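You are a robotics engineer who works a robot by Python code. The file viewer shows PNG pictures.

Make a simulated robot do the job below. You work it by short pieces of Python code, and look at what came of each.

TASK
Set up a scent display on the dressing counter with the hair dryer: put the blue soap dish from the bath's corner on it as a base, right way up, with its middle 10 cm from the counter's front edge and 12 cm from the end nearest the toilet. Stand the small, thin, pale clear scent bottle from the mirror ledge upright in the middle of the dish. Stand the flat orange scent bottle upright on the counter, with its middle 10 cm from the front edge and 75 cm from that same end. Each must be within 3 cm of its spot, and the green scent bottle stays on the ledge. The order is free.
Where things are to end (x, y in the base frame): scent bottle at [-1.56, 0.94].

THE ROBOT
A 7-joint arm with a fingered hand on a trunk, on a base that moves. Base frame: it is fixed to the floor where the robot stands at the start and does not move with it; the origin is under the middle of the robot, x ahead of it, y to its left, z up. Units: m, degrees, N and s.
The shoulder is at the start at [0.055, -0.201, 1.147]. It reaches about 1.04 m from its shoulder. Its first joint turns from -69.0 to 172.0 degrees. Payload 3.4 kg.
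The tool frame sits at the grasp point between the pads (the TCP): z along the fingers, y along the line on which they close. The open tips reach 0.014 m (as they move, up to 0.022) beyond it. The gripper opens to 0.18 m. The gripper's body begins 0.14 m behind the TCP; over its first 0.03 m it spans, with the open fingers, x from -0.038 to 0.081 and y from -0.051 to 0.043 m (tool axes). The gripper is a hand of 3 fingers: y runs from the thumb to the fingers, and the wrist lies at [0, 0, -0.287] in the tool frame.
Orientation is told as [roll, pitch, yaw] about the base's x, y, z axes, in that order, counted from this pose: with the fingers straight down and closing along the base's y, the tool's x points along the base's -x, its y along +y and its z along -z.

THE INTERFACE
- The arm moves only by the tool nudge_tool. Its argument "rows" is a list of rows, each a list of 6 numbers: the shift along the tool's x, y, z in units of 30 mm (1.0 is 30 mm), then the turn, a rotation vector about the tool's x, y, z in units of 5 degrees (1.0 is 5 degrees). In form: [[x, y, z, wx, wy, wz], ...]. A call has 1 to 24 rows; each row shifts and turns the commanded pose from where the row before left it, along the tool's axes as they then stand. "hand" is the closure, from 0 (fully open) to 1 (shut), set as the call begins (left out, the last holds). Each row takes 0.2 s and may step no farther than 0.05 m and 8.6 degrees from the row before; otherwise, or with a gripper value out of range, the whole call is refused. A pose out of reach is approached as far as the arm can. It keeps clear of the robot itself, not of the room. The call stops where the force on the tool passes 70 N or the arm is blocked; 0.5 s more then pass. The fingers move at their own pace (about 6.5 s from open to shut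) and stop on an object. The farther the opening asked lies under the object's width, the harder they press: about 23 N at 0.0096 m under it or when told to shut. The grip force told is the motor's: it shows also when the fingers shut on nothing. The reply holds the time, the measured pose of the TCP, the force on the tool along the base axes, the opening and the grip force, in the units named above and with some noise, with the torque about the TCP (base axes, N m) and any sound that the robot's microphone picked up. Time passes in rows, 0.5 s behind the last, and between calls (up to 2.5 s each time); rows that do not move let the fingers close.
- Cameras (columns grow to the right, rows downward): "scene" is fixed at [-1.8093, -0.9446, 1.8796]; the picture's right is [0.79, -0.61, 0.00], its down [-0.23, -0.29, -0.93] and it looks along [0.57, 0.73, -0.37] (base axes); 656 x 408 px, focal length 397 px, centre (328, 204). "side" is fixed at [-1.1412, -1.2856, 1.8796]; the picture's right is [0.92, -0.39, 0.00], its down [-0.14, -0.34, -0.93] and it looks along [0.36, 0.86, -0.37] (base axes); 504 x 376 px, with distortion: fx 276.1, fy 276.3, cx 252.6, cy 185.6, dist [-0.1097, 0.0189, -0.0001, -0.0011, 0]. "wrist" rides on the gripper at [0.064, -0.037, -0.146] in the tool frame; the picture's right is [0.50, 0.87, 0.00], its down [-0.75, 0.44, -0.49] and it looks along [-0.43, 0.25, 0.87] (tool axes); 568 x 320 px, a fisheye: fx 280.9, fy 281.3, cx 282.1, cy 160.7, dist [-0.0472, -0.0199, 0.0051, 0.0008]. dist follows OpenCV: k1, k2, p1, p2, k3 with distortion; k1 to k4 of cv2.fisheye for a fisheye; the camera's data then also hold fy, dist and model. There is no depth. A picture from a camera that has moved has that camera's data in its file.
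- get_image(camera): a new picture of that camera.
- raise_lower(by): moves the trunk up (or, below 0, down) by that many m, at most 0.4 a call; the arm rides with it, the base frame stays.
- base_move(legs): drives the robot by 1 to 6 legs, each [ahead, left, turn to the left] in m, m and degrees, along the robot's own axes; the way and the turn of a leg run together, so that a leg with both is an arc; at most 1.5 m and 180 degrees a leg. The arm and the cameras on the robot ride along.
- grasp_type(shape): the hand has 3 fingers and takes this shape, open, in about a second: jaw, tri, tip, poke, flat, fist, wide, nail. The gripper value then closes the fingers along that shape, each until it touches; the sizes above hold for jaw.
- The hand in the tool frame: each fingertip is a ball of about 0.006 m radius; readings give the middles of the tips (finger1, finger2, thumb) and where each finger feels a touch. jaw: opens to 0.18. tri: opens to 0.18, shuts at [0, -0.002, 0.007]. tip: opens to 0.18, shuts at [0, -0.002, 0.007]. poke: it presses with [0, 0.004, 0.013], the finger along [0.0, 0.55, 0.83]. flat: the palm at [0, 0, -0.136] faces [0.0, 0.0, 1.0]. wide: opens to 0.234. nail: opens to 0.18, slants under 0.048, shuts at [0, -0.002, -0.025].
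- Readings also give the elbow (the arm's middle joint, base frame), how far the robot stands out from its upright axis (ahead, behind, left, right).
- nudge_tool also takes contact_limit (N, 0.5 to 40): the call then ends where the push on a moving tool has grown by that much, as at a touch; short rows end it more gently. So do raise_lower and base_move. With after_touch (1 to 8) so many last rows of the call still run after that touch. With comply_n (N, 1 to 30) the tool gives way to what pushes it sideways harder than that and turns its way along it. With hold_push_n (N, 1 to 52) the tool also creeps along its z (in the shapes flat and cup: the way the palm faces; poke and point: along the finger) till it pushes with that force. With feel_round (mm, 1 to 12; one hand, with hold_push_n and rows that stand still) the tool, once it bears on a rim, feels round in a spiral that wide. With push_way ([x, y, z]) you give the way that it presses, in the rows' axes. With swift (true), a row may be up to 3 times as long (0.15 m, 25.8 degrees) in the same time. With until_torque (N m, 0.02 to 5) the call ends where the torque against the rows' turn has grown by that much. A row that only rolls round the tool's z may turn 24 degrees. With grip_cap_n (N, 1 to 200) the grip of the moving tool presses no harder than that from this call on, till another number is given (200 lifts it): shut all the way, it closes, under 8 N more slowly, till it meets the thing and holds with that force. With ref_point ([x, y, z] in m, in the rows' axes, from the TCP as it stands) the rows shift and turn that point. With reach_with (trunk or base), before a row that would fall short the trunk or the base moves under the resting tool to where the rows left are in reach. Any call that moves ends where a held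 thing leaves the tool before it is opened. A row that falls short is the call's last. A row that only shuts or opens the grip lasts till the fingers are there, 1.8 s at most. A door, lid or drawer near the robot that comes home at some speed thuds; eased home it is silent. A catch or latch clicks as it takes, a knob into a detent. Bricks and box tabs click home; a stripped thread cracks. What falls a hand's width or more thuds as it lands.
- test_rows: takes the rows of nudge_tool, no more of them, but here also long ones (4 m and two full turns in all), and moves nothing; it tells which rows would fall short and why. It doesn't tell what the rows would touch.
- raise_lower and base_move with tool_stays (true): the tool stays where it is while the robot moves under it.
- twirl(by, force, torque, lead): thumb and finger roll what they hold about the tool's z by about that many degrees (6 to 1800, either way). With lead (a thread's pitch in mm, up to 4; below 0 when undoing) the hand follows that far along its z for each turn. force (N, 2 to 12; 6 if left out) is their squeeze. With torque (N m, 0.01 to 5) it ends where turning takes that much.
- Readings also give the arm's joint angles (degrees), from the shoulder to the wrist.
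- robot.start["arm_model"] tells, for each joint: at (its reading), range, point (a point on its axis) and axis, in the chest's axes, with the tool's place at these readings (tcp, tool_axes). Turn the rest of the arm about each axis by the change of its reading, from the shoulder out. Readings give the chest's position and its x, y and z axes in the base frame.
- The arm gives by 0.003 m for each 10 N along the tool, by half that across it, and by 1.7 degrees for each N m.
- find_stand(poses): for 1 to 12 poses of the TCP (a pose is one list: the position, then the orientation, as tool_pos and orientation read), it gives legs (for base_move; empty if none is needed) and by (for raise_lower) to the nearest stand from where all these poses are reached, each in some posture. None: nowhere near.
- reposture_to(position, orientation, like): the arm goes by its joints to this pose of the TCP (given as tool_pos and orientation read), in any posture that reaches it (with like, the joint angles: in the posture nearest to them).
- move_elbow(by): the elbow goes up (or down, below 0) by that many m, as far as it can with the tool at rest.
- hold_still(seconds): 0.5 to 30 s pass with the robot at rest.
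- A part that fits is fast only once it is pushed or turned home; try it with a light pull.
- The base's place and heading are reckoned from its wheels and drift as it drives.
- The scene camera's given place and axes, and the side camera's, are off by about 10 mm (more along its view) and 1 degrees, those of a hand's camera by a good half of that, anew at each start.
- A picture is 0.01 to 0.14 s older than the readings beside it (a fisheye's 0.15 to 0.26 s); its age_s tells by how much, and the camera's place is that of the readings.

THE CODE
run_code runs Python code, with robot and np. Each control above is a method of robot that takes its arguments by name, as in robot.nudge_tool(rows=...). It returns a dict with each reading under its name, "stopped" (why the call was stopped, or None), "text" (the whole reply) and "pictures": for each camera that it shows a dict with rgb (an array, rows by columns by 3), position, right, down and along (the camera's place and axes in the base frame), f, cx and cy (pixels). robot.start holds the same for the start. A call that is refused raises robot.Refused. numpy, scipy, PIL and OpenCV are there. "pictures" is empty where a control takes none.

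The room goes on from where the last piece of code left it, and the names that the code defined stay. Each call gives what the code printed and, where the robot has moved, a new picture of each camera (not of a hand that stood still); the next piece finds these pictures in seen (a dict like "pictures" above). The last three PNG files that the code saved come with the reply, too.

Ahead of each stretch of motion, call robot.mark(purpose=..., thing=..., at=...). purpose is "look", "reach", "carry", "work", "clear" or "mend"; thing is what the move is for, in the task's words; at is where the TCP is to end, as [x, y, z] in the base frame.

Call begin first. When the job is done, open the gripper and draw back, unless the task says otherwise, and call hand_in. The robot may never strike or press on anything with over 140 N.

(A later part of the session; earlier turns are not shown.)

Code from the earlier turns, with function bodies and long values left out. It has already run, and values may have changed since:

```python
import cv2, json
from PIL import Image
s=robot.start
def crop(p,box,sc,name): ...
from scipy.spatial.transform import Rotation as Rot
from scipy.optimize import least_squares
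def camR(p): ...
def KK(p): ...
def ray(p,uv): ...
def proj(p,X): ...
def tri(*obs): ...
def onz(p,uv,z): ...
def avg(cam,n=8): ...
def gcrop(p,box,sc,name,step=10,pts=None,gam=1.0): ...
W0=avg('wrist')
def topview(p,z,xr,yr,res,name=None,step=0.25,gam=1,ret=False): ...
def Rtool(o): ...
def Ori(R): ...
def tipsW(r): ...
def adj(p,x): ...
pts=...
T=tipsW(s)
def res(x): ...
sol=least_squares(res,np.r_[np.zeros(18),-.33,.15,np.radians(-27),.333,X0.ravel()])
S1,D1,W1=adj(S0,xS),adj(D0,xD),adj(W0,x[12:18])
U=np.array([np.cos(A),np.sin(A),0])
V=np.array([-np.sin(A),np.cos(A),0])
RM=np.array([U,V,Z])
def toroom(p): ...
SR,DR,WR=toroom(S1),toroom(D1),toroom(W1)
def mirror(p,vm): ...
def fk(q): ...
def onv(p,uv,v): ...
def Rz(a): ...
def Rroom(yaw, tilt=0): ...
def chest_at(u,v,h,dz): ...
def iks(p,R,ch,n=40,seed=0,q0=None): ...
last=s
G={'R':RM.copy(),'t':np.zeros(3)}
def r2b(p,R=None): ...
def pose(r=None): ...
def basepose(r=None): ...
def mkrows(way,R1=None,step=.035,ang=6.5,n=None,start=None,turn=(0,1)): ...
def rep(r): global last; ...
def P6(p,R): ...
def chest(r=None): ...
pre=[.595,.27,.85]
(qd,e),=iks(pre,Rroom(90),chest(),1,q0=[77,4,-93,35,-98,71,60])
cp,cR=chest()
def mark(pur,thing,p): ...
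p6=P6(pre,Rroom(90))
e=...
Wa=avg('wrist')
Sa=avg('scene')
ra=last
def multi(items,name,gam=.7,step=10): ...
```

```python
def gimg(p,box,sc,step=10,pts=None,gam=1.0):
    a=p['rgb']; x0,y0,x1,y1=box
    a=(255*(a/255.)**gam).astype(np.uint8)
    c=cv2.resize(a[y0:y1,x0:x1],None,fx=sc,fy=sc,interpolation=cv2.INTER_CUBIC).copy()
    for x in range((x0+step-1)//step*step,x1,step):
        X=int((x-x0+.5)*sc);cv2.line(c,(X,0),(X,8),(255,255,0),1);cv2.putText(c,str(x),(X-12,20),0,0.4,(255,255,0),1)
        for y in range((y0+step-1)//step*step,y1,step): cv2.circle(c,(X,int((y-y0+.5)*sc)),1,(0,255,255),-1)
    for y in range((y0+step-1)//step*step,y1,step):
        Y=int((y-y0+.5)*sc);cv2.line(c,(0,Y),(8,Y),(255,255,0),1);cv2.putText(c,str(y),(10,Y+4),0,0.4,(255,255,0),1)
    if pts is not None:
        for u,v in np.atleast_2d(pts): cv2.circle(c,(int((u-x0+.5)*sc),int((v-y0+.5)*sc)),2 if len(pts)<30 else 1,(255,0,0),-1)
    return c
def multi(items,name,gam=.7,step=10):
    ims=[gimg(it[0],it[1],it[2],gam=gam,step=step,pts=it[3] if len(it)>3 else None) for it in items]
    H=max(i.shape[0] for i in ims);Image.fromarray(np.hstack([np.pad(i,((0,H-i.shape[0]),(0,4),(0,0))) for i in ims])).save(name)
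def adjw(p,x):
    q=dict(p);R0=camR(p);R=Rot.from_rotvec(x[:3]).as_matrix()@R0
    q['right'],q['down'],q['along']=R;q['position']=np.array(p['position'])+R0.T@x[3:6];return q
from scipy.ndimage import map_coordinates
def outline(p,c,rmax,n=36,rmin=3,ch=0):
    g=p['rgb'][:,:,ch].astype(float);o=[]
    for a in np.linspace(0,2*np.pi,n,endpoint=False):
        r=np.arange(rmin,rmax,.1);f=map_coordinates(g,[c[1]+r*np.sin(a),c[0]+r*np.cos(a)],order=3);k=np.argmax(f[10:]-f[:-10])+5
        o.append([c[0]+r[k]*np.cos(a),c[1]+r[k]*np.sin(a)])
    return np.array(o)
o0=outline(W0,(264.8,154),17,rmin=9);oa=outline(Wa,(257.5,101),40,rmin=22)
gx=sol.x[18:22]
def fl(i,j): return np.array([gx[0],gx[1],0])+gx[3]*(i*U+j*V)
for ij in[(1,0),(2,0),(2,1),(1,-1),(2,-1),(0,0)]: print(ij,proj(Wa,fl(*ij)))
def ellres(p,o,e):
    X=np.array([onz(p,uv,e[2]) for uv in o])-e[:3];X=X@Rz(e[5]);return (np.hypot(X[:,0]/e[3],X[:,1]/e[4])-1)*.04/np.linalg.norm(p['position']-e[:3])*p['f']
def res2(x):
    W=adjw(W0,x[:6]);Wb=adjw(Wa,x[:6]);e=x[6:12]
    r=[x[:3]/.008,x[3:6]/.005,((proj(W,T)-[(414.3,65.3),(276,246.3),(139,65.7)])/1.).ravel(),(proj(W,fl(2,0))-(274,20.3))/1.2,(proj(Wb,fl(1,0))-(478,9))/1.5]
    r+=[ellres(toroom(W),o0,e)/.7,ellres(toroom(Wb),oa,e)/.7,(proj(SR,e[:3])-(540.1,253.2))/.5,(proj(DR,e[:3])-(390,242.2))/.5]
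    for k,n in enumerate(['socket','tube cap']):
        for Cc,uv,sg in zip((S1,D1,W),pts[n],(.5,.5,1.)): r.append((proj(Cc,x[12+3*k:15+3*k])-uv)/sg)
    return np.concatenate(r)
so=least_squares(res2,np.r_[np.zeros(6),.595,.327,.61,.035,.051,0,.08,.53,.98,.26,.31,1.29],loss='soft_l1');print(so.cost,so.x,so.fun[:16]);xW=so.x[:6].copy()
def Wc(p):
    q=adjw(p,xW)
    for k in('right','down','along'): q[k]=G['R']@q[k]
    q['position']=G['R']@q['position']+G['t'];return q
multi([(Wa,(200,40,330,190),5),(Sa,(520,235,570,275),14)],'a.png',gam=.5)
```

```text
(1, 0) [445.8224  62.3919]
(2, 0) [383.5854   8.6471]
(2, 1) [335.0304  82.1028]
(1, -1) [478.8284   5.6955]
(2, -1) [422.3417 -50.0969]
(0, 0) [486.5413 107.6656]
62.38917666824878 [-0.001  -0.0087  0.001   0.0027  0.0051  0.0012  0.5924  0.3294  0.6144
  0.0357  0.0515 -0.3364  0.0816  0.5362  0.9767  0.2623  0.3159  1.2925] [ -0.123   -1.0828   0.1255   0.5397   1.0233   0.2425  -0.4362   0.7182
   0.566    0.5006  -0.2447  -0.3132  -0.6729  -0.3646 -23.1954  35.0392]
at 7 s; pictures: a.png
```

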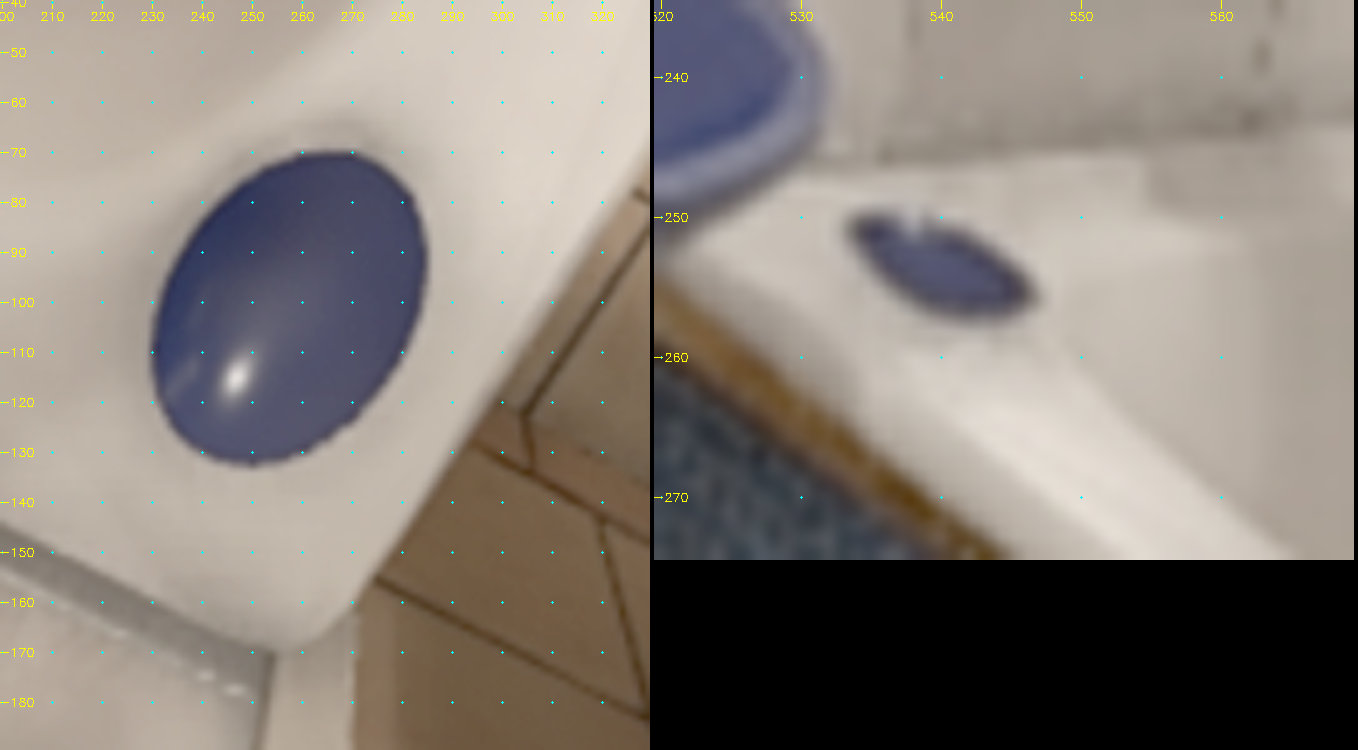

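```python
def res2(x):
    W=adjw(W0,x[:6]);Wb=adjw(Wa,x[:6]);e=x[6:12]
    r=[x[:3]/.008,x[3:6]/.005,((proj(W,T)-[(414.3,65.3),(276,246.3),(139,65.7)])/1.).ravel(),(proj(W,fl(2,0))-(274,20.3))/1.2,((proj(Wb,[fl(1,-1),fl(2,0),fl(2,1)])-[(478,9),(380.5,10),(331,81.5)])/1.5).ravel()]
    r+=[ellres(toroom(W),o0,e)/.7,ellres(toroom(Wb),oa,e)/.7,(proj(SR,e[:3])-(540.1,253.2))/.5,(proj(DR,e[:3])-(390,242.2))/.5]
    for k,n in enumerate(['socket','tube cap']):
        for Cc,uv,sg in zip((S1,D1,W),pts[n],(.5,.5,1.)): r.append((proj(Cc,x[12+3*k:15+3*k])-uv)/sg)
    return np.concatenate(r)
so=least_squares(res2,so.x,loss='soft_l1');print(so.cost,so.x,so.fun[:20]);xW=so.x[:6].copy()
# bath top from the bath/wall line
for z in(.585,.595,.605): print(z,onz(Wc(Wa),(220,152.5),z),onz(SR,(545,245.6),z))
rows=mkrows([[.587,.329,.74],[.587,.329,.655]],Rroom(90),n=12)
t=robot.test_rows(rows=rows+[[0,0,1,0,0,0],[0,0,.8,0,0,0]]);print(t['text'])
if 'fall short: row' not in t['text']: rep(robot.nudge_tool(rows=rows,hand=.37))
```

```text
8.694884357471572 [-0.0023 -0.0095  0.004   0.0027  0.0053  0.0011  0.5923  0.33    0.6119
  0.0359  0.0519 -0.1714  0.0796  0.534   0.9775  0.2609  0.3148  1.2927] [-0.2848 -1.1833  0.4979  0.5338  1.0677  0.2106 -0.4876  1.1905  0.1308
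  0.5263  0.0487 -0.6928 -0.487  -0.1119 -0.8427 -2.0612  0.3959 -1.1144
  0.706  -0.0122]
0.585 [0.6031 0.4466 0.585 ] [0.7337 0.4585 0.585 ]
0.595 [0.6036 0.4408 0.595 ] [0.7189 0.4421 0.595 ]
0.605 [0.6042 0.435  0.605 ] [0.7042 0.4257 0.605 ]
every row is in reach
fingertips at the last pose, as now bent (base frame): [[0.592, -0.031, 0.594], [0.668, 0.116, 0.593], [0.758, -0.024, 0.594]]
stop None | room tcp [0.5871 0.3287 0.654 ] [-0.2  0.1 89.8] base [ 0.001  0.003 27.511]
time_s: 9.9
tool_pos: [0.6725, 0.0215, 0.654]
orientation: [-0.2, 0.1, 62.4]
ft_force: [0.2, 0.0, 0.2]
moment: [-0.01, 0.03, 0.01]
gripper_width: 0.1135
grasp_force: 0.0
shape: jaw
fingertips: [[0.0541, 0.0311, 0.0071], [-0.0536, 0.0312, 0.0065], [0.0, -0.0623, 0.0081]]
joint angles: [84.1, 7.1, -102.0, 45.3, -89.9, 71.6, 67.2]
elbow: [0.428, -0.2153, 1.0568]
joints allow a turn about the tool's z of: [100.0, -230.0]
trunk travel left (down, up): [-0.255, 0.287]
robot x, y, heading: [0.0025, 0.0016, 0.1]
stands out: [0.77, 0.273, 0.27, 0.3]
chest position: [0.0407, -0.0016, 1.1487]
chest axes: [[0.9926, 0.0003, -0.1217], [0.0, 1.0, 0.0023], [0.1217, -0.0023, 0.9926]]
at 10 s; pictures: scene, wrist, side
```

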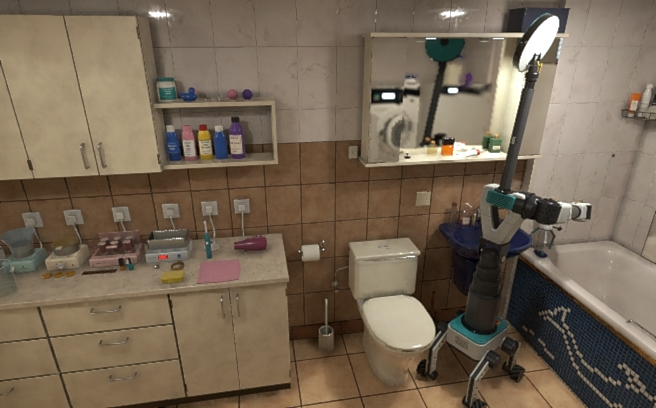

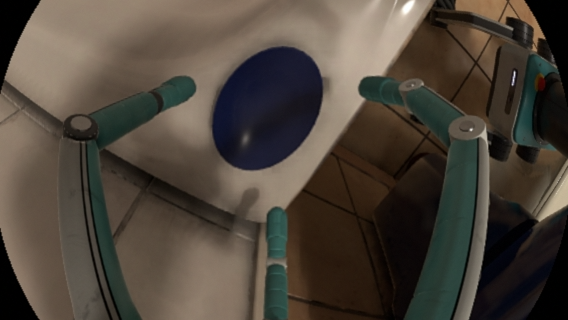

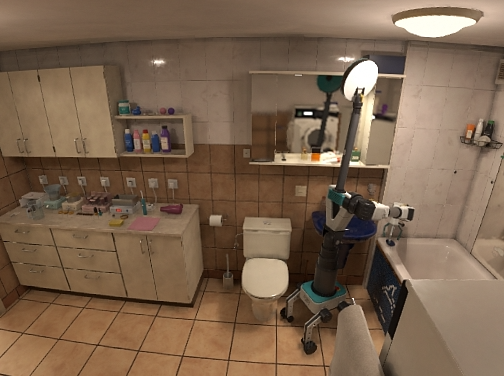

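```python
Wb_=avg('wrist');Sb=avg('scene');Db=avg('side');rb=last
ob=outline(Wb_,(267.5,108),72,rmin=40)
Tb=tipsW(rb)
def res3(x):
    return np.r_[res2(x),ellres(toroom(adjw(Wb_,x[:6])),ob,x[6:12])/.7]
so=least_squares(res3,so.x,loss='soft_l1');print(so.cost,so.x,so.fun[:20],so.fun[-36:].round(1));xW=so.x[:6].copy()
e=so.x[6:12]
multi([(Wb_,(140,20,440,280),3.5,np.vstack([proj(adjw(Wb_,xW),Tb),proj(adjw(Wb_,xW),Tb-[0,0,Tb[0,2]-e[2]])])),(Sb,(515,205,570,270),10,proj(S1,Tb))],'a.png',gam=.55,step=20)
```

```text
39.17708163021048 [-0.008  -0.0008  0.0086  0.0078  0.007  -0.0021  0.5929  0.3281  0.6109
  0.0365  0.0526 -0.5605  0.0772  0.5309  0.9777  0.2583  0.3127  1.2929] [-1.0027 -0.0942  1.0785  1.5645  1.3937 -0.4153 -7.471   1.1854 -4.2804
 -1.0255 -1.4545  0.2431  1.0494  1.1812 -0.0559 -1.0554  1.1331 -0.0227
  1.4816  1.0152] [-0.4 -0.1 -0.2 -0.2 -0.5 -0.1 -0.4  0.1 -0.5 -0.4 -0.2 -0.1  0.3  0.1
  0.6  0.3  0.5  0.2  0.4  0.4  0.6  0.4  0.3  0.4  0.3  0.3  0.6  0.5
 -0.2  0.1 -0.2  0.  -0.1  0.2 -0.3  0.1]
at 10 s; pictures: a.png
```

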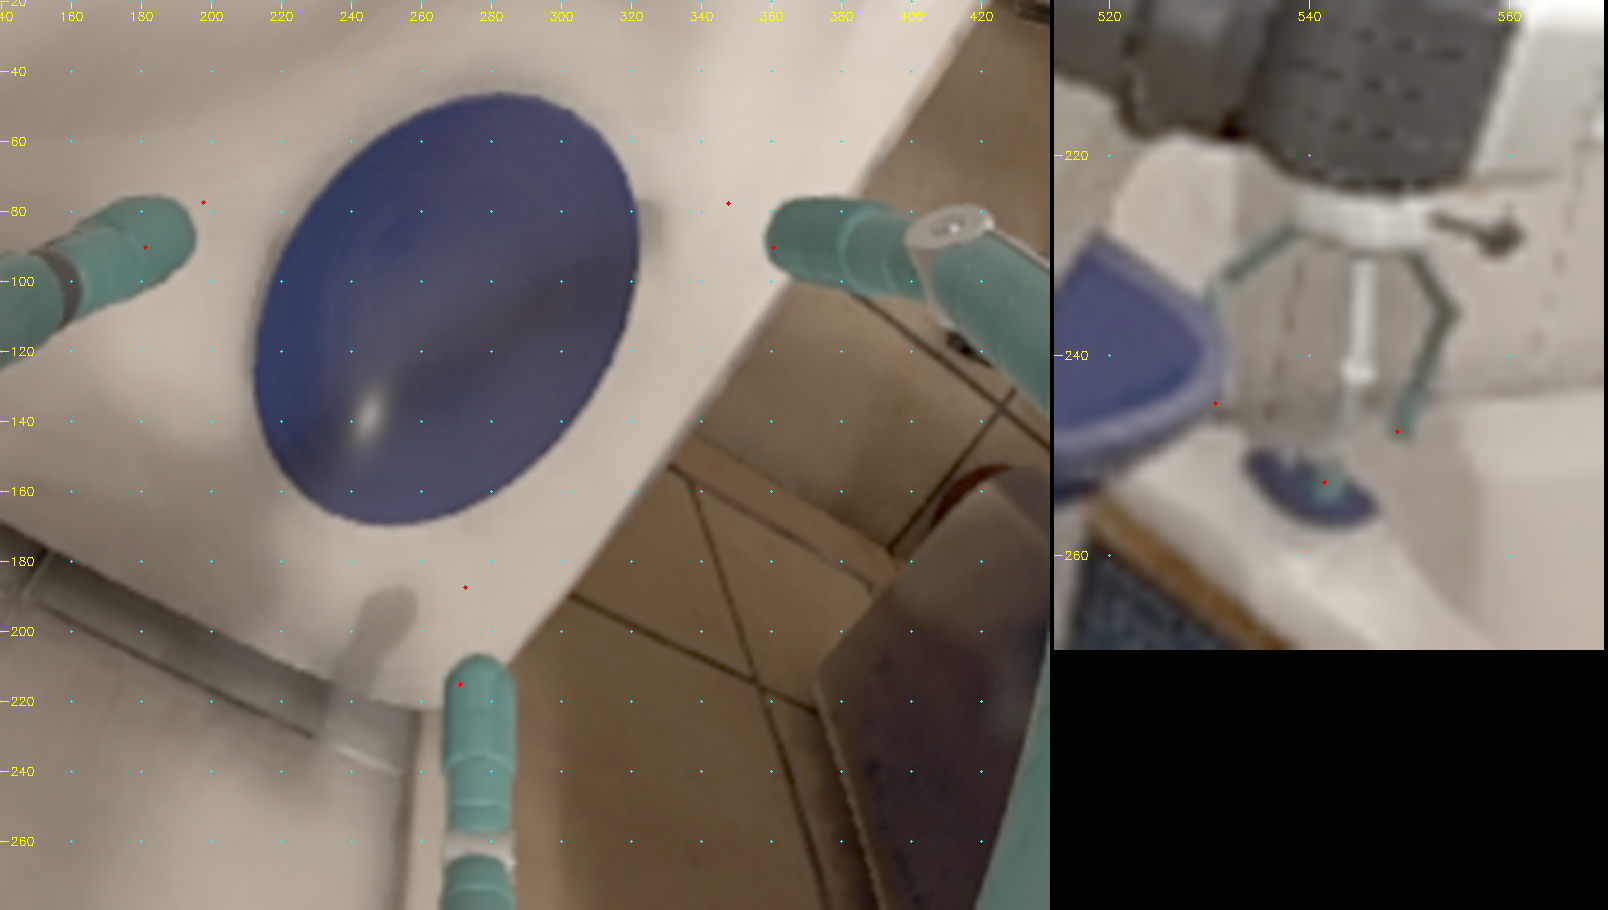

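```python
so=least_squares(res2,so.x,loss='soft_l1');xW=so.x[:6].copy();print(xW)
print(proj(adjw(Wb_,xW),Tb))
for z in(.605,.61,.615):
  for p,o in((Wa,oa),(Wb_,ob)):
    f=least_squares(lambda y:ellres(Wc(p),o,np.r_[y[:2],z,y[2:]]),[.59,.33,.036,.052,0]);print(z,f.x,f.cost)
for p,r in((W0,s),(Wa,ra),(Wb_,rb)):
    R=Rtool(r['orientation']);print(R.T@(p['position']-r['tool_pos']),(camR(p)@R).ravel())
g=[robot.get_image(camera='wrist') for _ in range(3)]
for i in g: print(i.keys(),i['pictures']['wrist']['position'],i['pictures']['wrist']['along'])
```

```text
[-0.0023 -0.0095  0.004   0.0027  0.0053  0.0011]
[[367.5513  90.2831]
 [275.8603 216.6015]
 [184.2967  89.8543]]
0.605 [ 0.5917  0.3322  0.0366  0.0529 -0.1693] 0.4444489748716889
0.605 [ 0.5948  0.3317  0.0371  0.0533 -0.4746] 0.2779061652862535
0.61 [ 0.5921  0.3306  0.0361  0.0522 -0.1693] 0.45603068350905374
0.61 [ 0.5955  0.33    0.0361  0.052  -0.4746] 0.2926076660809913
0.615 [ 0.5925  0.329   0.0356  0.0515 -0.1693] 0.4680710660695769
0.615 [ 0.5961  0.3284  0.0352  0.0506 -0.4746] 0.308507373410658
[ 0.064  -0.037  -0.1452] [ 0.5008  0.8655 -0.001  -0.7535  0.4355 -0.4925 -0.4258  0.2474  0.8703]
[ 0.065  -0.0352 -0.1445] [ 0.4983  0.867  -0.0015 -0.7551  0.4331 -0.4923 -0.4262  0.2464  0.8704]
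[ 0.0658 -0.0383 -0.1456] [ 0.5001  0.866  -0.0015 -0.7535  0.4343 -0.4936 -0.4267  0.248   0.8697]
dict_keys(['stopped', 'text', 'taken', 'pictures']) [ 0.6756 -0.0541  0.7998] [-0.02    0.4903 -0.8713]
dict_keys(['stopped', 'text', 'taken', 'pictures']) [ 0.6756 -0.0541  0.7998] [-0.02    0.4903 -0.8713]
dict_keys(['stopped', 'text', 'taken', 'pictures']) [ 0.6756 -0.0541  0.7998] [-0.02    0.4903 -0.8713]
at 10 s; pictures: none, as the robot has not moved
```

```python
CP=np.array([.064,-.037,-.146]);CRm=camR({'right':[.5,.866,0],'down':[-.754,.4353,-.4925],'along':[-.4265,.2462,.8704]})
def Wr(p,r):
    q=dict(p);R=Rtool(r['orientation']);q['position']=np.array(r['tool_pos'])+R@CP;q['right'],q['down'],q['along']=CRm@R.T;return Wc(q)
rep(robot.nudge_tool(rows=mkrows([[.5885,.330,.610]],Rroom(90),n=5),hand=.41,contact_limit=4))
```

```text
stop None | room tcp [0.5863 0.3303 0.6105] [ 0.1 -0.  90.3] base [ 0.001  0.003 27.511]
time_s: 12.1
tool_pos: [0.6725, 0.0233, 0.6105]
orientation: [0.1, 0.0, 62.9]
ft_force: [-0.2, 0.5, -0.4]
moment: [0.02, 0.01, -0.02]
gripper_width: 0.1065
grasp_force: 0.1
shape: jaw
fingertips: [[0.0514, 0.0298, 0.0065], [-0.0514, 0.0285, 0.0067], [0.0001, -0.0598, 0.0079]]
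joint angles: [80.1, 4.4, -102.3, 38.7, -90.3, 68.7, 63.3]
elbow: [0.4253, -0.2008, 1.0304]
joints allow a turn about the tool's z of: [110.0, -230.0]
trunk travel left (down, up): [-0.255, 0.287]
robot x, y, heading: [0.0025, 0.0016, 0.1]
stands out: [0.769, 0.273, 0.27, 0.281]
chest position: [0.0406, -0.0015, 1.1486]
chest axes: [[0.9926, 0.0003, -0.1216], [0.0, 1.0, 0.0022], [0.1216, -0.0022, 0.9926]]
at 12 s; pictures: scene, wrist, side
```

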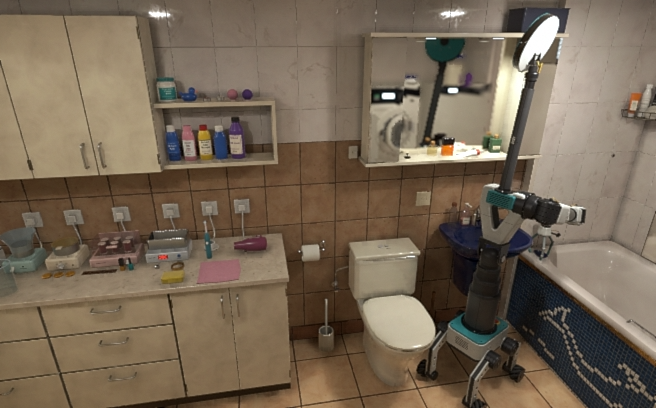

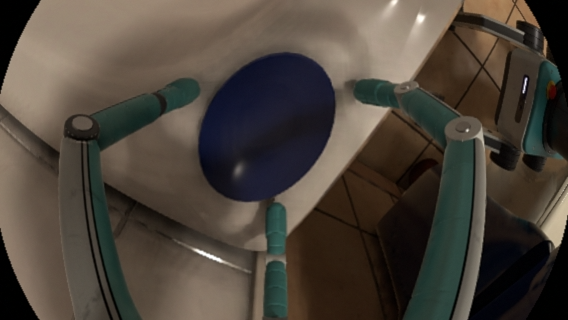

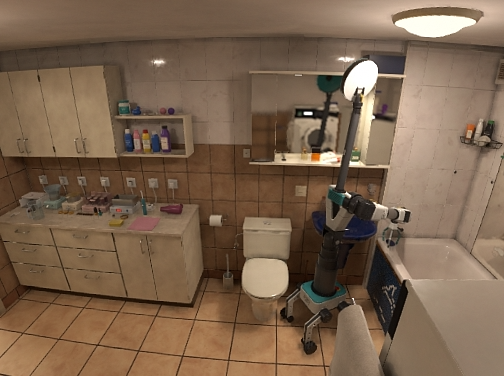

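```python
Wc_=avg('wrist');rc=last;Sc=avg('scene');Dc=avg('side')
oc=outline(Wc_,(267,126),83,rmin=52)
for z in(.605,.608,.611,.615):
  for p,o,r in((Wb_,ob,rb),(Wc_,oc,rc)):
   for cam in (Wr(p,r),Wc(p)):
    f=least_squares(lambda y:ellres(cam,o,np.r_[y[:2],z,y[2:]]),[.59,.33,.036,.052,0],loss='cauchy');print(z,f.x,round(f.cost,2))
print(tipsW(rc)@RM.T)
multi([(Wc_,(140,20,440,280),4)],'a.png',gam=.55,step=20)
```

```text
0.605 [ 0.5939  0.3335  0.0371  0.0534 -0.5225] 0.27
0.605 [ 0.5948  0.3317  0.0371  0.0533 -0.4754] 0.27
0.605 [ 0.5926  0.334   0.0373  0.0536 -0.3013] 0.62
0.605 [ 0.594   0.3314  0.0369  0.053  -0.3661] 0.63
0.608 [ 0.5943  0.3325  0.0365  0.0526 -0.5225] 0.28
0.608 [ 0.5952  0.3307  0.0365  0.0525 -0.4755] 0.28
0.608 [ 0.5931  0.3327  0.0365  0.0525 -0.3012] 0.64
0.608 [ 0.5945  0.3301  0.0362  0.052  -0.366 ] 0.65
0.611 [ 0.5947  0.3315  0.036   0.0518 -0.5225] 0.29
0.611 [ 0.5956  0.3297  0.0359  0.0517 -0.4755] 0.29
0.611 [ 0.5936  0.3315  0.0358  0.0515 -0.3011] 0.67
0.611 [ 0.595   0.3289  0.0354  0.0509 -0.3659] 0.68
0.615 [ 0.5952  0.3302  0.0352  0.0507 -0.5225] 0.3
0.615 [ 0.5961  0.3284  0.0352  0.0506 -0.4755] 0.3
0.615 [ 0.5943  0.3298  0.0348  0.0501 -0.301 ] 0.7
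0.615 [ 0.5957  0.3272  0.0345  0.0495 -0.3658] 0.72
[[0.5567 0.2787 0.6041]
 [0.5575 0.3815 0.6038]
 [0.6461 0.3305 0.6025]]
at 12 s; pictures: a.png
```

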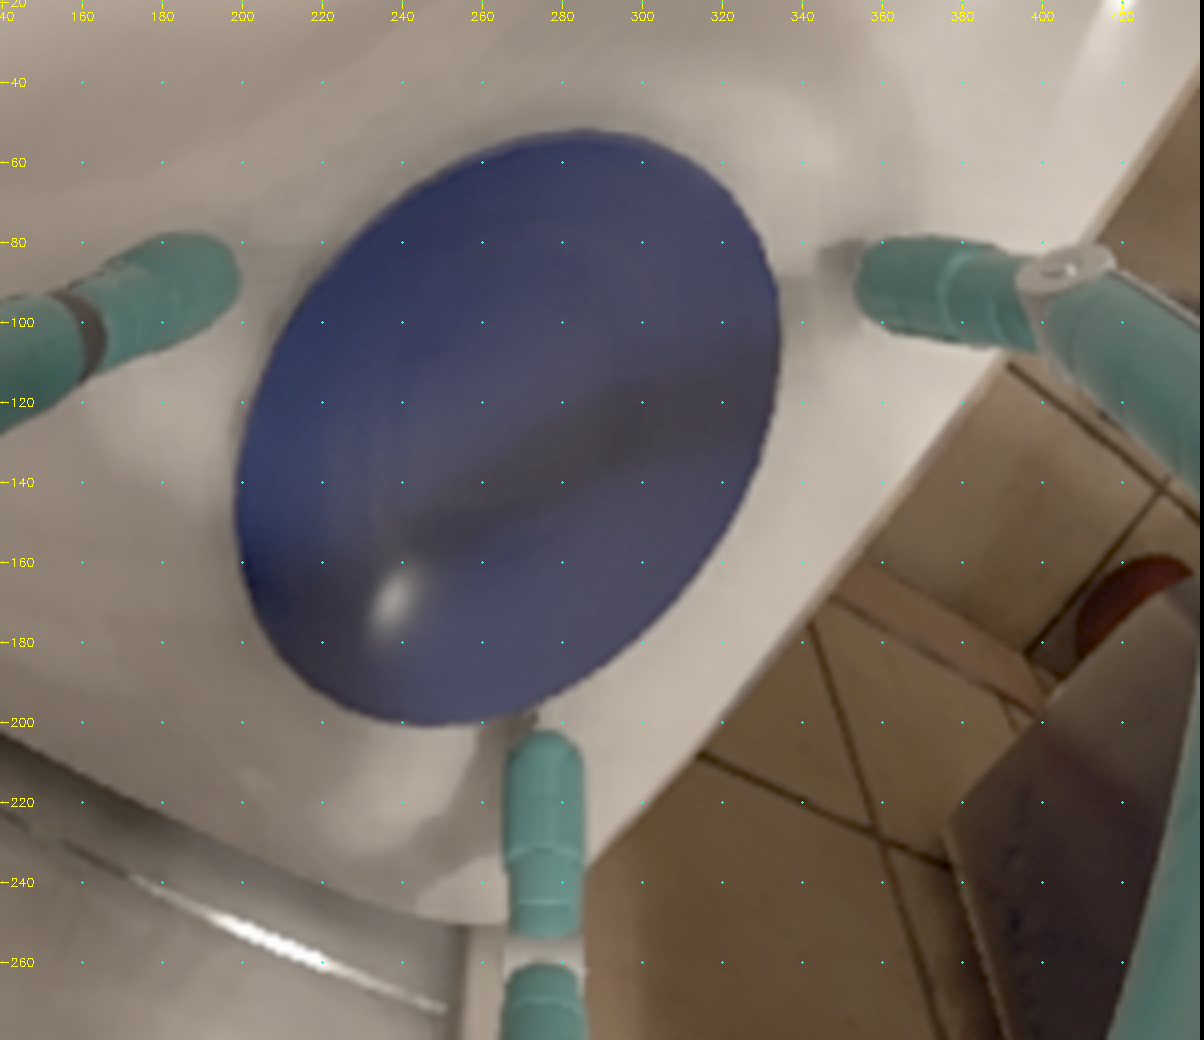

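```python
def rel(d,n=1):
    p,R=pose();return [np.r_[R.T@np.array(d)/.03/n,0,0,0].tolist()]*n
ZR=[[0.]*6]
r=rep(robot.nudge_tool(rows=rel([.0015,0.001,-.004]),contact_limit=3))
if r['stopped'] is None:
    rep(robot.nudge_tool(rows=ZR*6,hand=1.0,grip_cap_n=9))
```

```text
stop None | room tcp [0.5891 0.3309 0.6079] [ 0.1 -0.  90.3] base [ 0.001  0.003 27.511]
time_s: 12.7
tool_pos: [0.6753, 0.0225, 0.6079]
orientation: [0.1, 0.0, 62.9]
ft_force: [0.2, 0.9, 0.1]
moment: [0.0, 0.01, -0.01]
gripper_width: 0.1065
grasp_force: 0.1
shape: jaw
fingertips: [[0.0514, 0.0298, 0.0065], [-0.0514, 0.0285, 0.0067], [0.0001, -0.0598, 0.0079]]
joint angles: [79.7, 3.8, -102.2, 37.2, -90.3, 68.4, 62.4]
elbow: [0.4211, -0.1954, 1.0266]
joints allow a turn about the tool's z of: [110.0, -230.0]
trunk travel left (down, up): [-0.255, 0.287]
robot x, y, heading: [0.0025, 0.0016, 0.1]
stands out: [0.77, 0.273, 0.27, 0.277]
chest position: [0.0406, -0.0014, 1.1486]
chest axes: [[0.9926, 0.0002, -0.1216], [0.0, 1.0, 0.002], [0.1216, -0.002, 0.9926]]
stop None | room tcp [0.5891 0.3309 0.6076] [ 0.1 -0.  90.3] base [ 0.001  0.003 27.511]
time_s: 15.8
tool_pos: [0.6753, 0.0226, 0.6076]
orientation: [0.1, 0.0, 62.9]
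ft_force: [-0.2, -0.1, 1.3]
mean force: [-0.08, -0.01, -0.01]
moment: [-0.03, 0.03, -0.03]
gripper_width: 0.0383
grasp_force: 8.6
shape: jaw
fingertips: [[0.0162, 0.0108, 0.0047], [-0.0153, 0.0105, 0.0043], [0.0, -0.0225, 0.0059]]
touch: [[0.0389, 0.0209, -0.0268], [-0.0405, 0.0219, -0.0375], [-0.0005, -0.0362, -0.0272]]
joint angles: [79.7, 3.8, -102.2, 37.2, -90.3, 68.4, 62.4]
elbow: [0.4211, -0.1954, 1.0266]
joints allow a turn about the tool's z of: [110.0, -230.0]
trunk travel left (down, up): [-0.255, 0.287]
robot x, y, heading: [0.0025, 0.0016, 0.1]
stands out: [0.77, 0.273, 0.27, 0.277]
chest position: [0.0407, -0.0014, 1.1487]
chest axes: [[0.9926, 0.0003, -0.1216], [0.0, 1.0, 0.0021], [0.1216, -0.0021, 0.9926]]
at 16 s; pictures: scene, wrist, side
```

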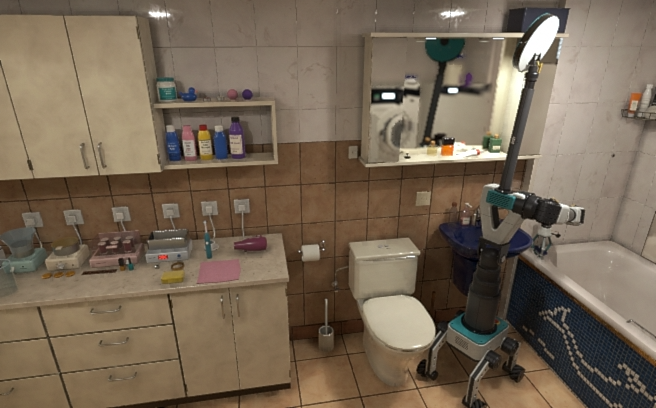

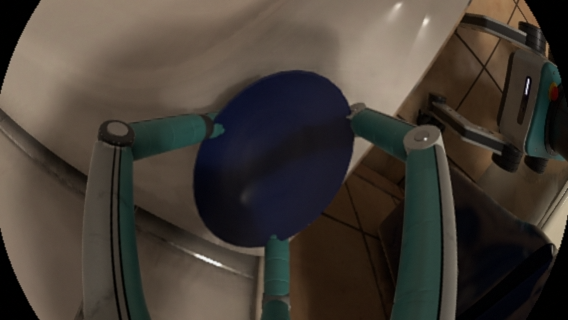

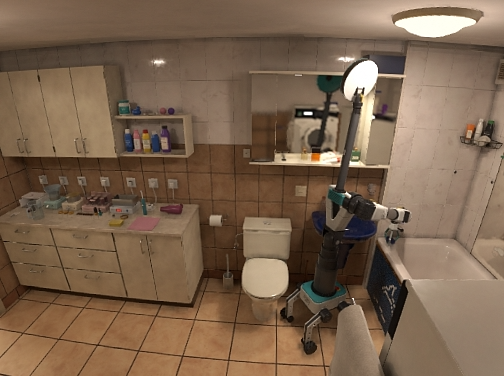

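```python
Wd=avg('wrist');rd=last;Sd=avg('scene');Dd=avg('side')
def blueout(p,c,rmin,rmax,n=60):
    a=p['rgb'].astype(float);g=(a[:,:,2]-.5*a[:,:,1]-.5*a[:,:,0])/(a.sum(2)+20);o=[]
    for t in np.linspace(0,2*np.pi,n,endpoint=False):
        r=np.arange(rmin,rmax,.1);f=map_coordinates(a[:,:,0],[c[1]+r*np.sin(t),c[0]+r*np.cos(t)],order=3);k=np.argmax(f[10:]-f[:-10])+5
        gi=map_coordinates(g,[[c[1]+(r[k]-3)*np.sin(t)],[c[0]+(r[k]-3)*np.cos(t)]],order=1)[0]
        if gi>.05:o.append([c[0]+r[k]*np.cos(t),c[1]+r[k]*np.sin(t)])
    return np.array(o)
def dishfit(cam,o,x0):
    rs=np.array([ray(cam,uv)[1] for uv in o]);O=cam['position']
    def f(x):
        R=Rot.from_euler('xyz',x[3:],degrees=True).as_matrix();oo=(O-x[:3])@R;d=rs@R;X=oo+d*(-oo[2]/d[:,2])[:,None]
        return (np.hypot(X[:,0]/.0364,X[:,1]/.0524)-1)*100
    q=least_squares(f,x0,loss='cauchy');return q.x,q.cost
od=blueout(Wd,(274,158),60,100)
for a in([0,0],[15,0],[-15,0],[0,15],[0,-15]): print(dishfit(Wr(Wd,rd),od,[.59,.33,.635,*a,0]))
multi([(Wd,(80,20,470,320),2.5,od),(Sd,(515,215,570,270),10)],'a.png',gam=.55,step=20)
```

```text
(array([  0.5885,   0.3314,   0.6503,  -7.8689, -16.8353,  20.6266]), np.float64(14.049011054399482))
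(array([  0.5885,   0.3314,   0.6503,  -7.8691, -16.8354,  20.6268]), np.float64(14.049011054571231))
(array([  0.5885,   0.3314,   0.6503,  -7.8685, -16.835 ,  20.6259]), np.float64(14.049011053248092))
(array([  0.5885,   0.3314,   0.6503,  -7.8652, -16.832 ,  20.6206]), np.float64(14.049011052616098))
(array([  0.5885,   0.3314,   0.6503,  -7.8693, -16.8356,  20.6271]), np.float64(14.04901105555338))
at 16 s; pictures: a.png
```

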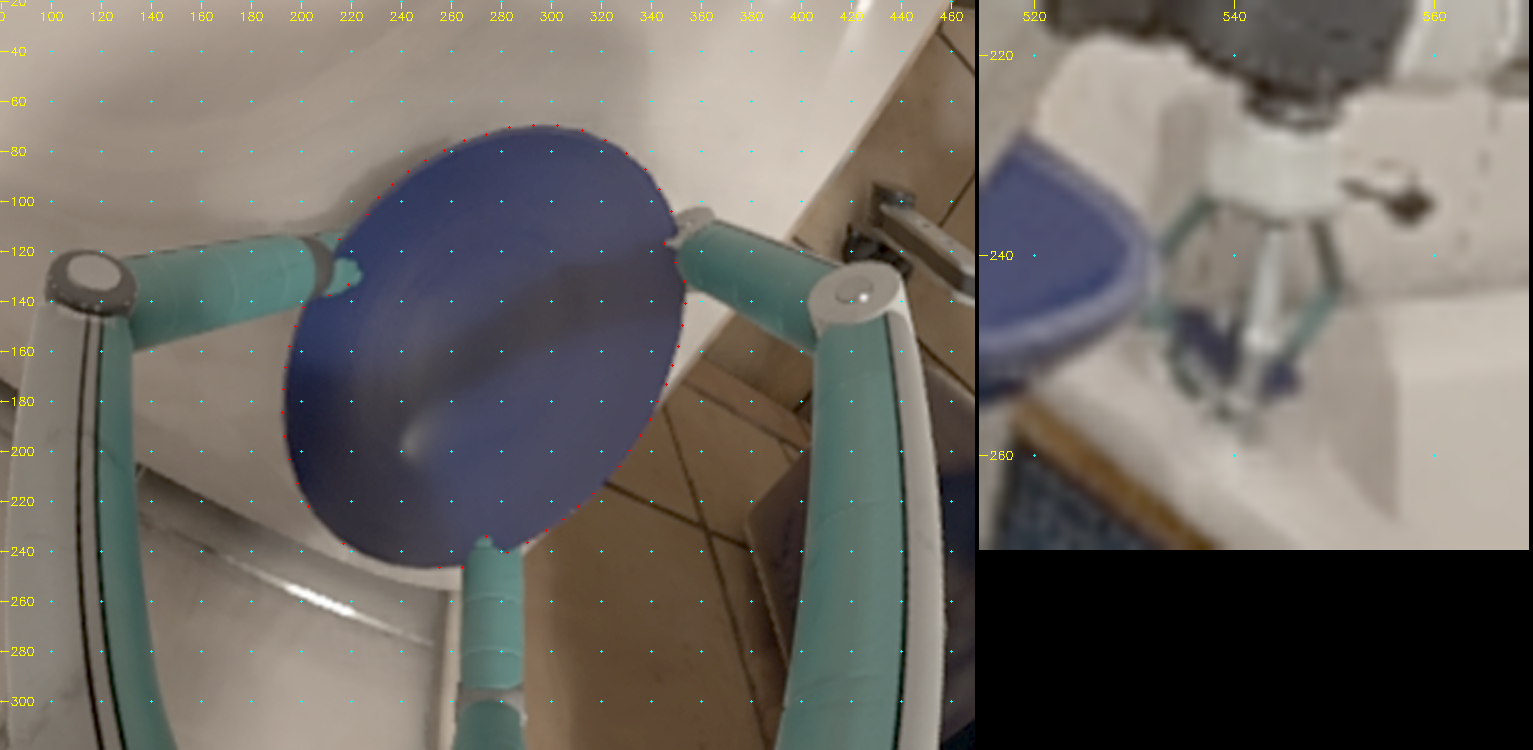

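```python
mark('carry','blue soap dish',[-1.186,.116,.83])
cp_=Rz(27.5)@[.49,-.15,.94]
rows=mkrows([[.589,.325,.78],cp_],Rroom(117.5),n=16)
t=robot.test_rows(rows=rows);print(t['text'])
if 'every row' in t['text']: rep(robot.nudge_tool(rows=rows))
```

```text
every row is in reach
fingertips at the last pose, as now bent (base frame): [[0.48, -0.166, 0.934], [0.481, -0.135, 0.935], [0.514, -0.15, 0.933]]
stop None | room tcp [0.5048 0.0937 0.94  ] [  0.1   0.1 117.4] base [ 0.001  0.003 27.511]
time_s: 19.5
tool_pos: [0.4913, -0.1492, 0.94]
orientation: [0.1, 0.1, 90.0]
ft_force: [0.2, 0.1, -0.6]
moment: [0.0, 0.04, -0.01]
gripper_width: 0.0388
grasp_force: 8.6
shape: jaw
fingertips: [[0.0165, 0.009, 0.005], [-0.0157, 0.009, 0.0048], [0.0, -0.0225, 0.0059]]
touch: [[0.0392, 0.0202, -0.027], [-0.0418, 0.0211, -0.0385], [-0.0004, -0.0372, -0.0266]]
joint angles: [110.7, 47.8, -95.6, 106.3, -79.9, 92.1, 58.2]
elbow: [0.3322, -0.4646, 1.2126]
joints allow a turn about the tool's z of: [110.0, -230.0]
trunk travel left (down, up): [-0.255, 0.287]
robot x, y, heading: [0.0025, 0.0016, 0.1]
stands out: [0.596, 0.275, 0.27, 0.543]
chest position: [0.0403, -0.0048, 1.1484]
chest axes: [[0.9926, 0.0005, -0.1216], [0.0, 1.0, 0.0043], [0.1216, -0.0043, 0.9926]]
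at 20 s; pictures: scene, wrist, side
```

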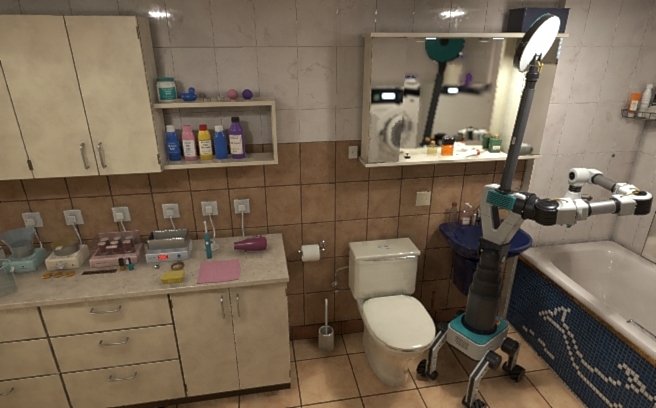

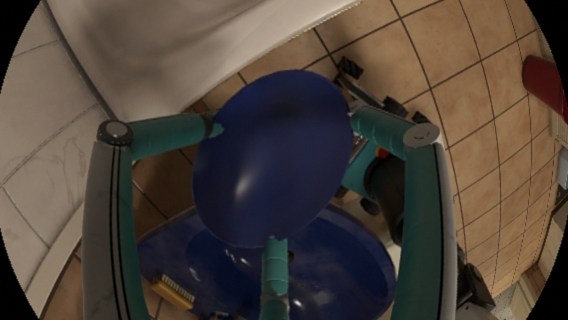

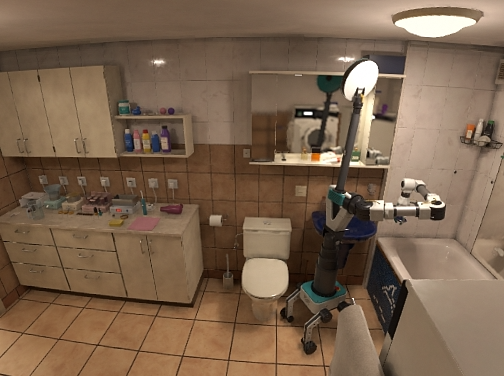

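```python
We=avg('wrist');re_=last
topview(Wr(We,re_),0,(-2.8,.7),(-1.9,.6),0.003,'a.png',step=.25,gam=.6)
multi([(We,(400,0,568,320),3)],'b.png',gam=.55,step=20)
```

```text
at 20 s; pictures: a.png, b.png
```

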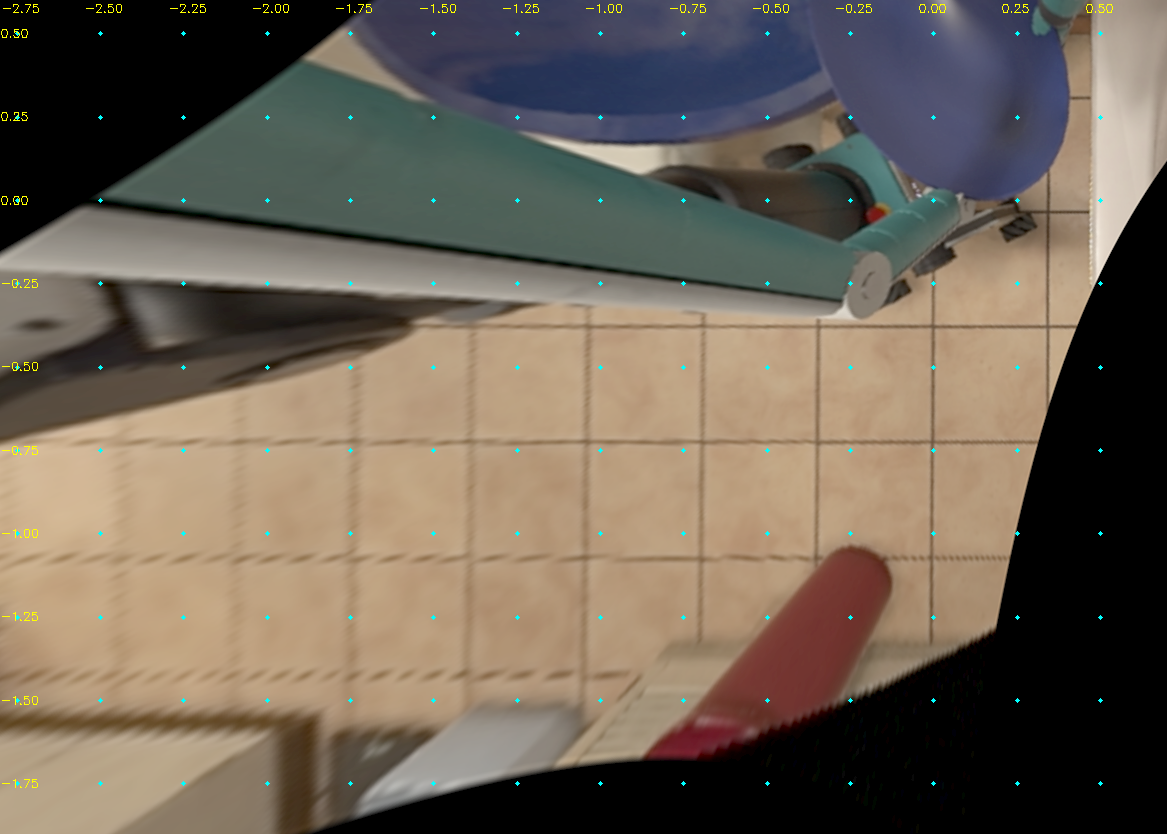

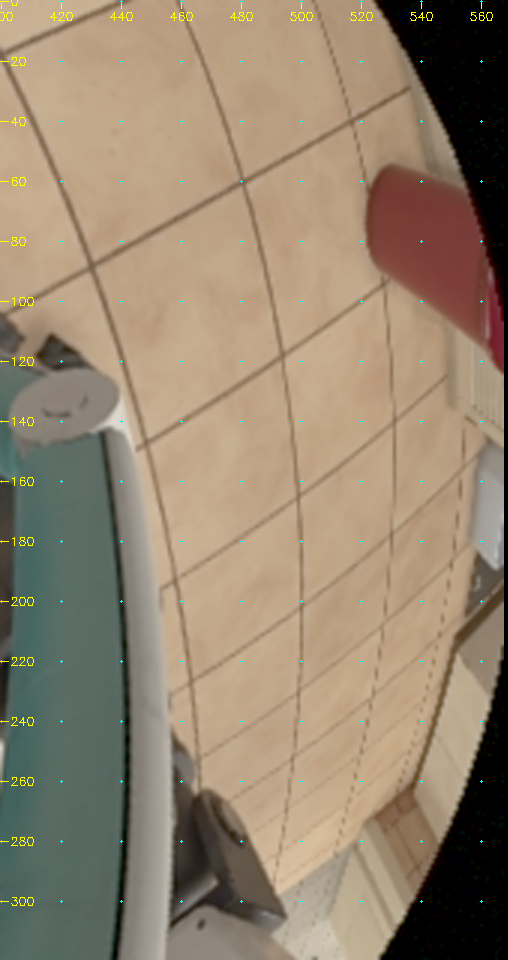

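```python
def legs_to(ws,b=None):
    b=basepose() if b is None else np.array(b);L=[]
    for w in ws:
        d=(Rz(b[2]).T@[w[0]-b[0],w[1]-b[1],0]);t=w[2]-b[2]
        if abs(t)>1e-3: d=Rz(-t/2)@d*(np.radians(t/2)/np.sin(np.radians(t/2)))
        L.append([float(d[0]),float(d[1]),float(t)]);b=np.array(w)
    return L
L=legs_to([(.05,-.48,27.5),(-.25,-.55,90)]);print(L)
rep(robot.base_move(legs=L))
```

```text
[[-0.17983338677877866, -0.4504319259652292, -0.010711072703639246], [-0.2265417896773423, 0.23146594676779755, 62.5]]
stop None | room tcp [-0.1256 -0.0561  0.9377] [   0.2    0.2 -178.3] base [-0.261 -0.545 91.711]
time_s: 25.3
tool_pos: [-0.1373, 0.008, 0.9377]
orientation: [0.2, 0.2, 154.3]
ft_force: [-0.5, 0.6, -0.6]
moment: [0.02, -0.01, -0.02]
gripper_width: 0.0037
grasp_force: 8.2
shape: jaw
fingertips: [[0.0036, 0.0033, 0.0056], [-0.0071, 0.0, 0.0065], [-0.0002, -0.0042, 0.0052]]
touch: [-, [-0.0355, 0.0153, -0.0502], [-0.0011, -0.021, -0.029]]
joint angles: [110.7, 47.9, -95.7, 106.3, -79.9, 92.2, 57.9]
elbow: [0.075, -0.2733, 1.2143]
trunk travel left (down, up): [-0.255, 0.288]
robot x, y, heading: [-0.4831, -0.3639, 64.3]
stands out: [0.597, 0.277, 0.263, 0.543]
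chest position: [-0.4652, -0.3344, 1.1482]
chest axes: [[0.4306, 0.8943, -0.1216], [-0.9008, 0.4342, 0.0039], [0.0563, 0.1079, 0.9926]]
at 25 s; pictures: scene, wrist, side
```

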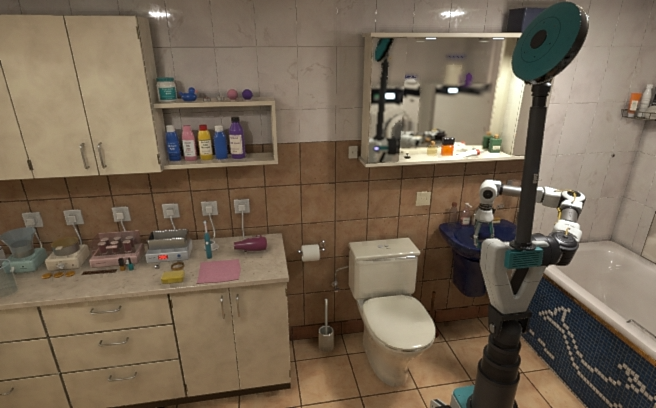

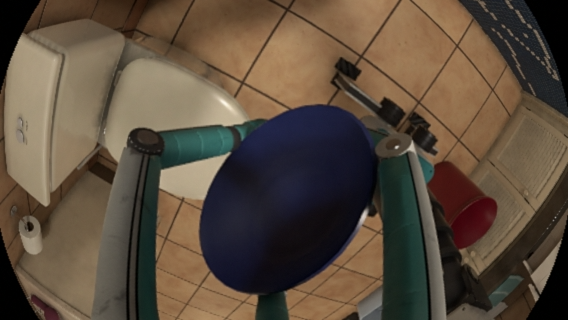

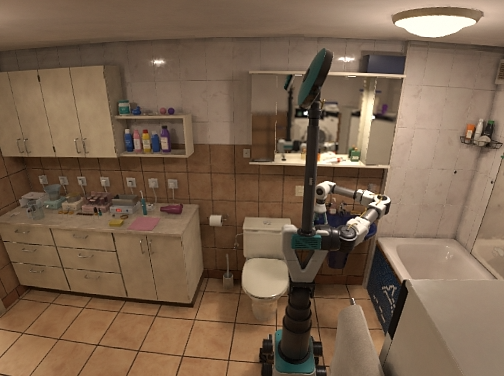

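```python
Wf=avg('wrist');rf=last;Sf=avg('scene');Df=avg('side')
def Wt(p):
    q=dict(p);q['position']=CP;q['right'],q['down'],q['along']=CRm;return adjw(q,xW)
of=blueout(Wf,(289,198),65,108)
of=of[~((of[:,0]>365)&(of[:,1]>130)&(of[:,1]<200))]
def dishfit(cam,o,x0):
    th=np.linspace(0,2*np.pi,721);E=np.c_[.0524*np.cos(th),.0364*np.sin(th),0*th]
    from scipy.spatial import cKDTree
    def curve(x): return proj(cam,E@Rot.from_euler('xyz',x[3:]*100,degrees=True).as_matrix().T+x[:3])
    def f(x):
        c=curve(x);_,i=cKDTree(c[:-1]).query(o);t=c[i+1]-c[i];t/=np.linalg.norm(t,axis=1)[:,None];d=o-c[i];return t[:,0]*d[:,1]-t[:,1]*d[:,0]
    q=least_squares(f,x0,loss='cauchy',diff_step=None);return np.r_[q.x[:3],q.x[3:]*100],q.cost,curve(q.x)[::12]
for nm,p,o in(('c',Wc_,oc),('d',Wd,od),('f',Wf,of)):
  for a in([0,0],[.3,0],[-.3,0],[0,.3],[0,-.3]): 
    x_,c_,cv_=dishfit(Wt(p),o,[0,0,-.03,*a,0]);print(nm,x_,c_)
multi([(Wf,(100,80,470,320),2.5,of),(Sf,(460,190,520,255),8),(Df,(300,180,345,235),8)],'a.png',gam=.55,step=20)
```

```text
c [-0.0023 -0.007   0.0021 -0.3722 -0.0151  0.8001] 0.5327075956547859
c [-0.001  -0.0063 -0.0047 10.3672  6.1864 -6.5769] 0.5329657469869867
c [ -0.0018  -0.0106   0.0017 -23.5282   2.8491   9.1409] 0.5327074073789582
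c [-0.0019 -0.0067 -0.0003  4.2705  2.196  -1.9229] 0.5336055105766423
c [  0.0068  -0.0061   0.0072  -9.7729 -37.247   15.371 ] 0.5331373429778241
d [-0.0037 -0.0001 -0.0321  1.7064 -3.9125 -3.372 ] 11.817471747708767
d [ -0.0017   0.0004  -0.0395  13.161    3.9012 -13.3488] 11.817324269631834
d [ -0.0036  -0.0053  -0.0299 -30.4875  -1.7674   8.6131] 11.816542950741267
d [-0.004  -0.0004 -0.0298 -3.3748 -6.3243 -0.2342] 11.81652677929419
d [ -0.0041  -0.0011  -0.0276 -10.654   -8.4069   3.0846] 11.817857999767682
f [ -0.0078   0.0115  -0.0537   1.0399 -11.4488  -1.125 ] 6.495978480220938
f [ -0.0058   0.0107  -0.061   11.7662  -2.9641 -12.609 ] 6.49802280728327
f [ -0.0065   0.0089  -0.0441 -38.2363 -23.453   13.9749] 6.496300548306811
f [-0.0076  0.0113 -0.0552  3.3677 -9.7113 -3.3866] 6.497014363957642
f [ -0.0078   0.0121  -0.0486  -8.0968 -18.3561   6.9902] 6.495876395647211
at 25 s; pictures: a.png
```

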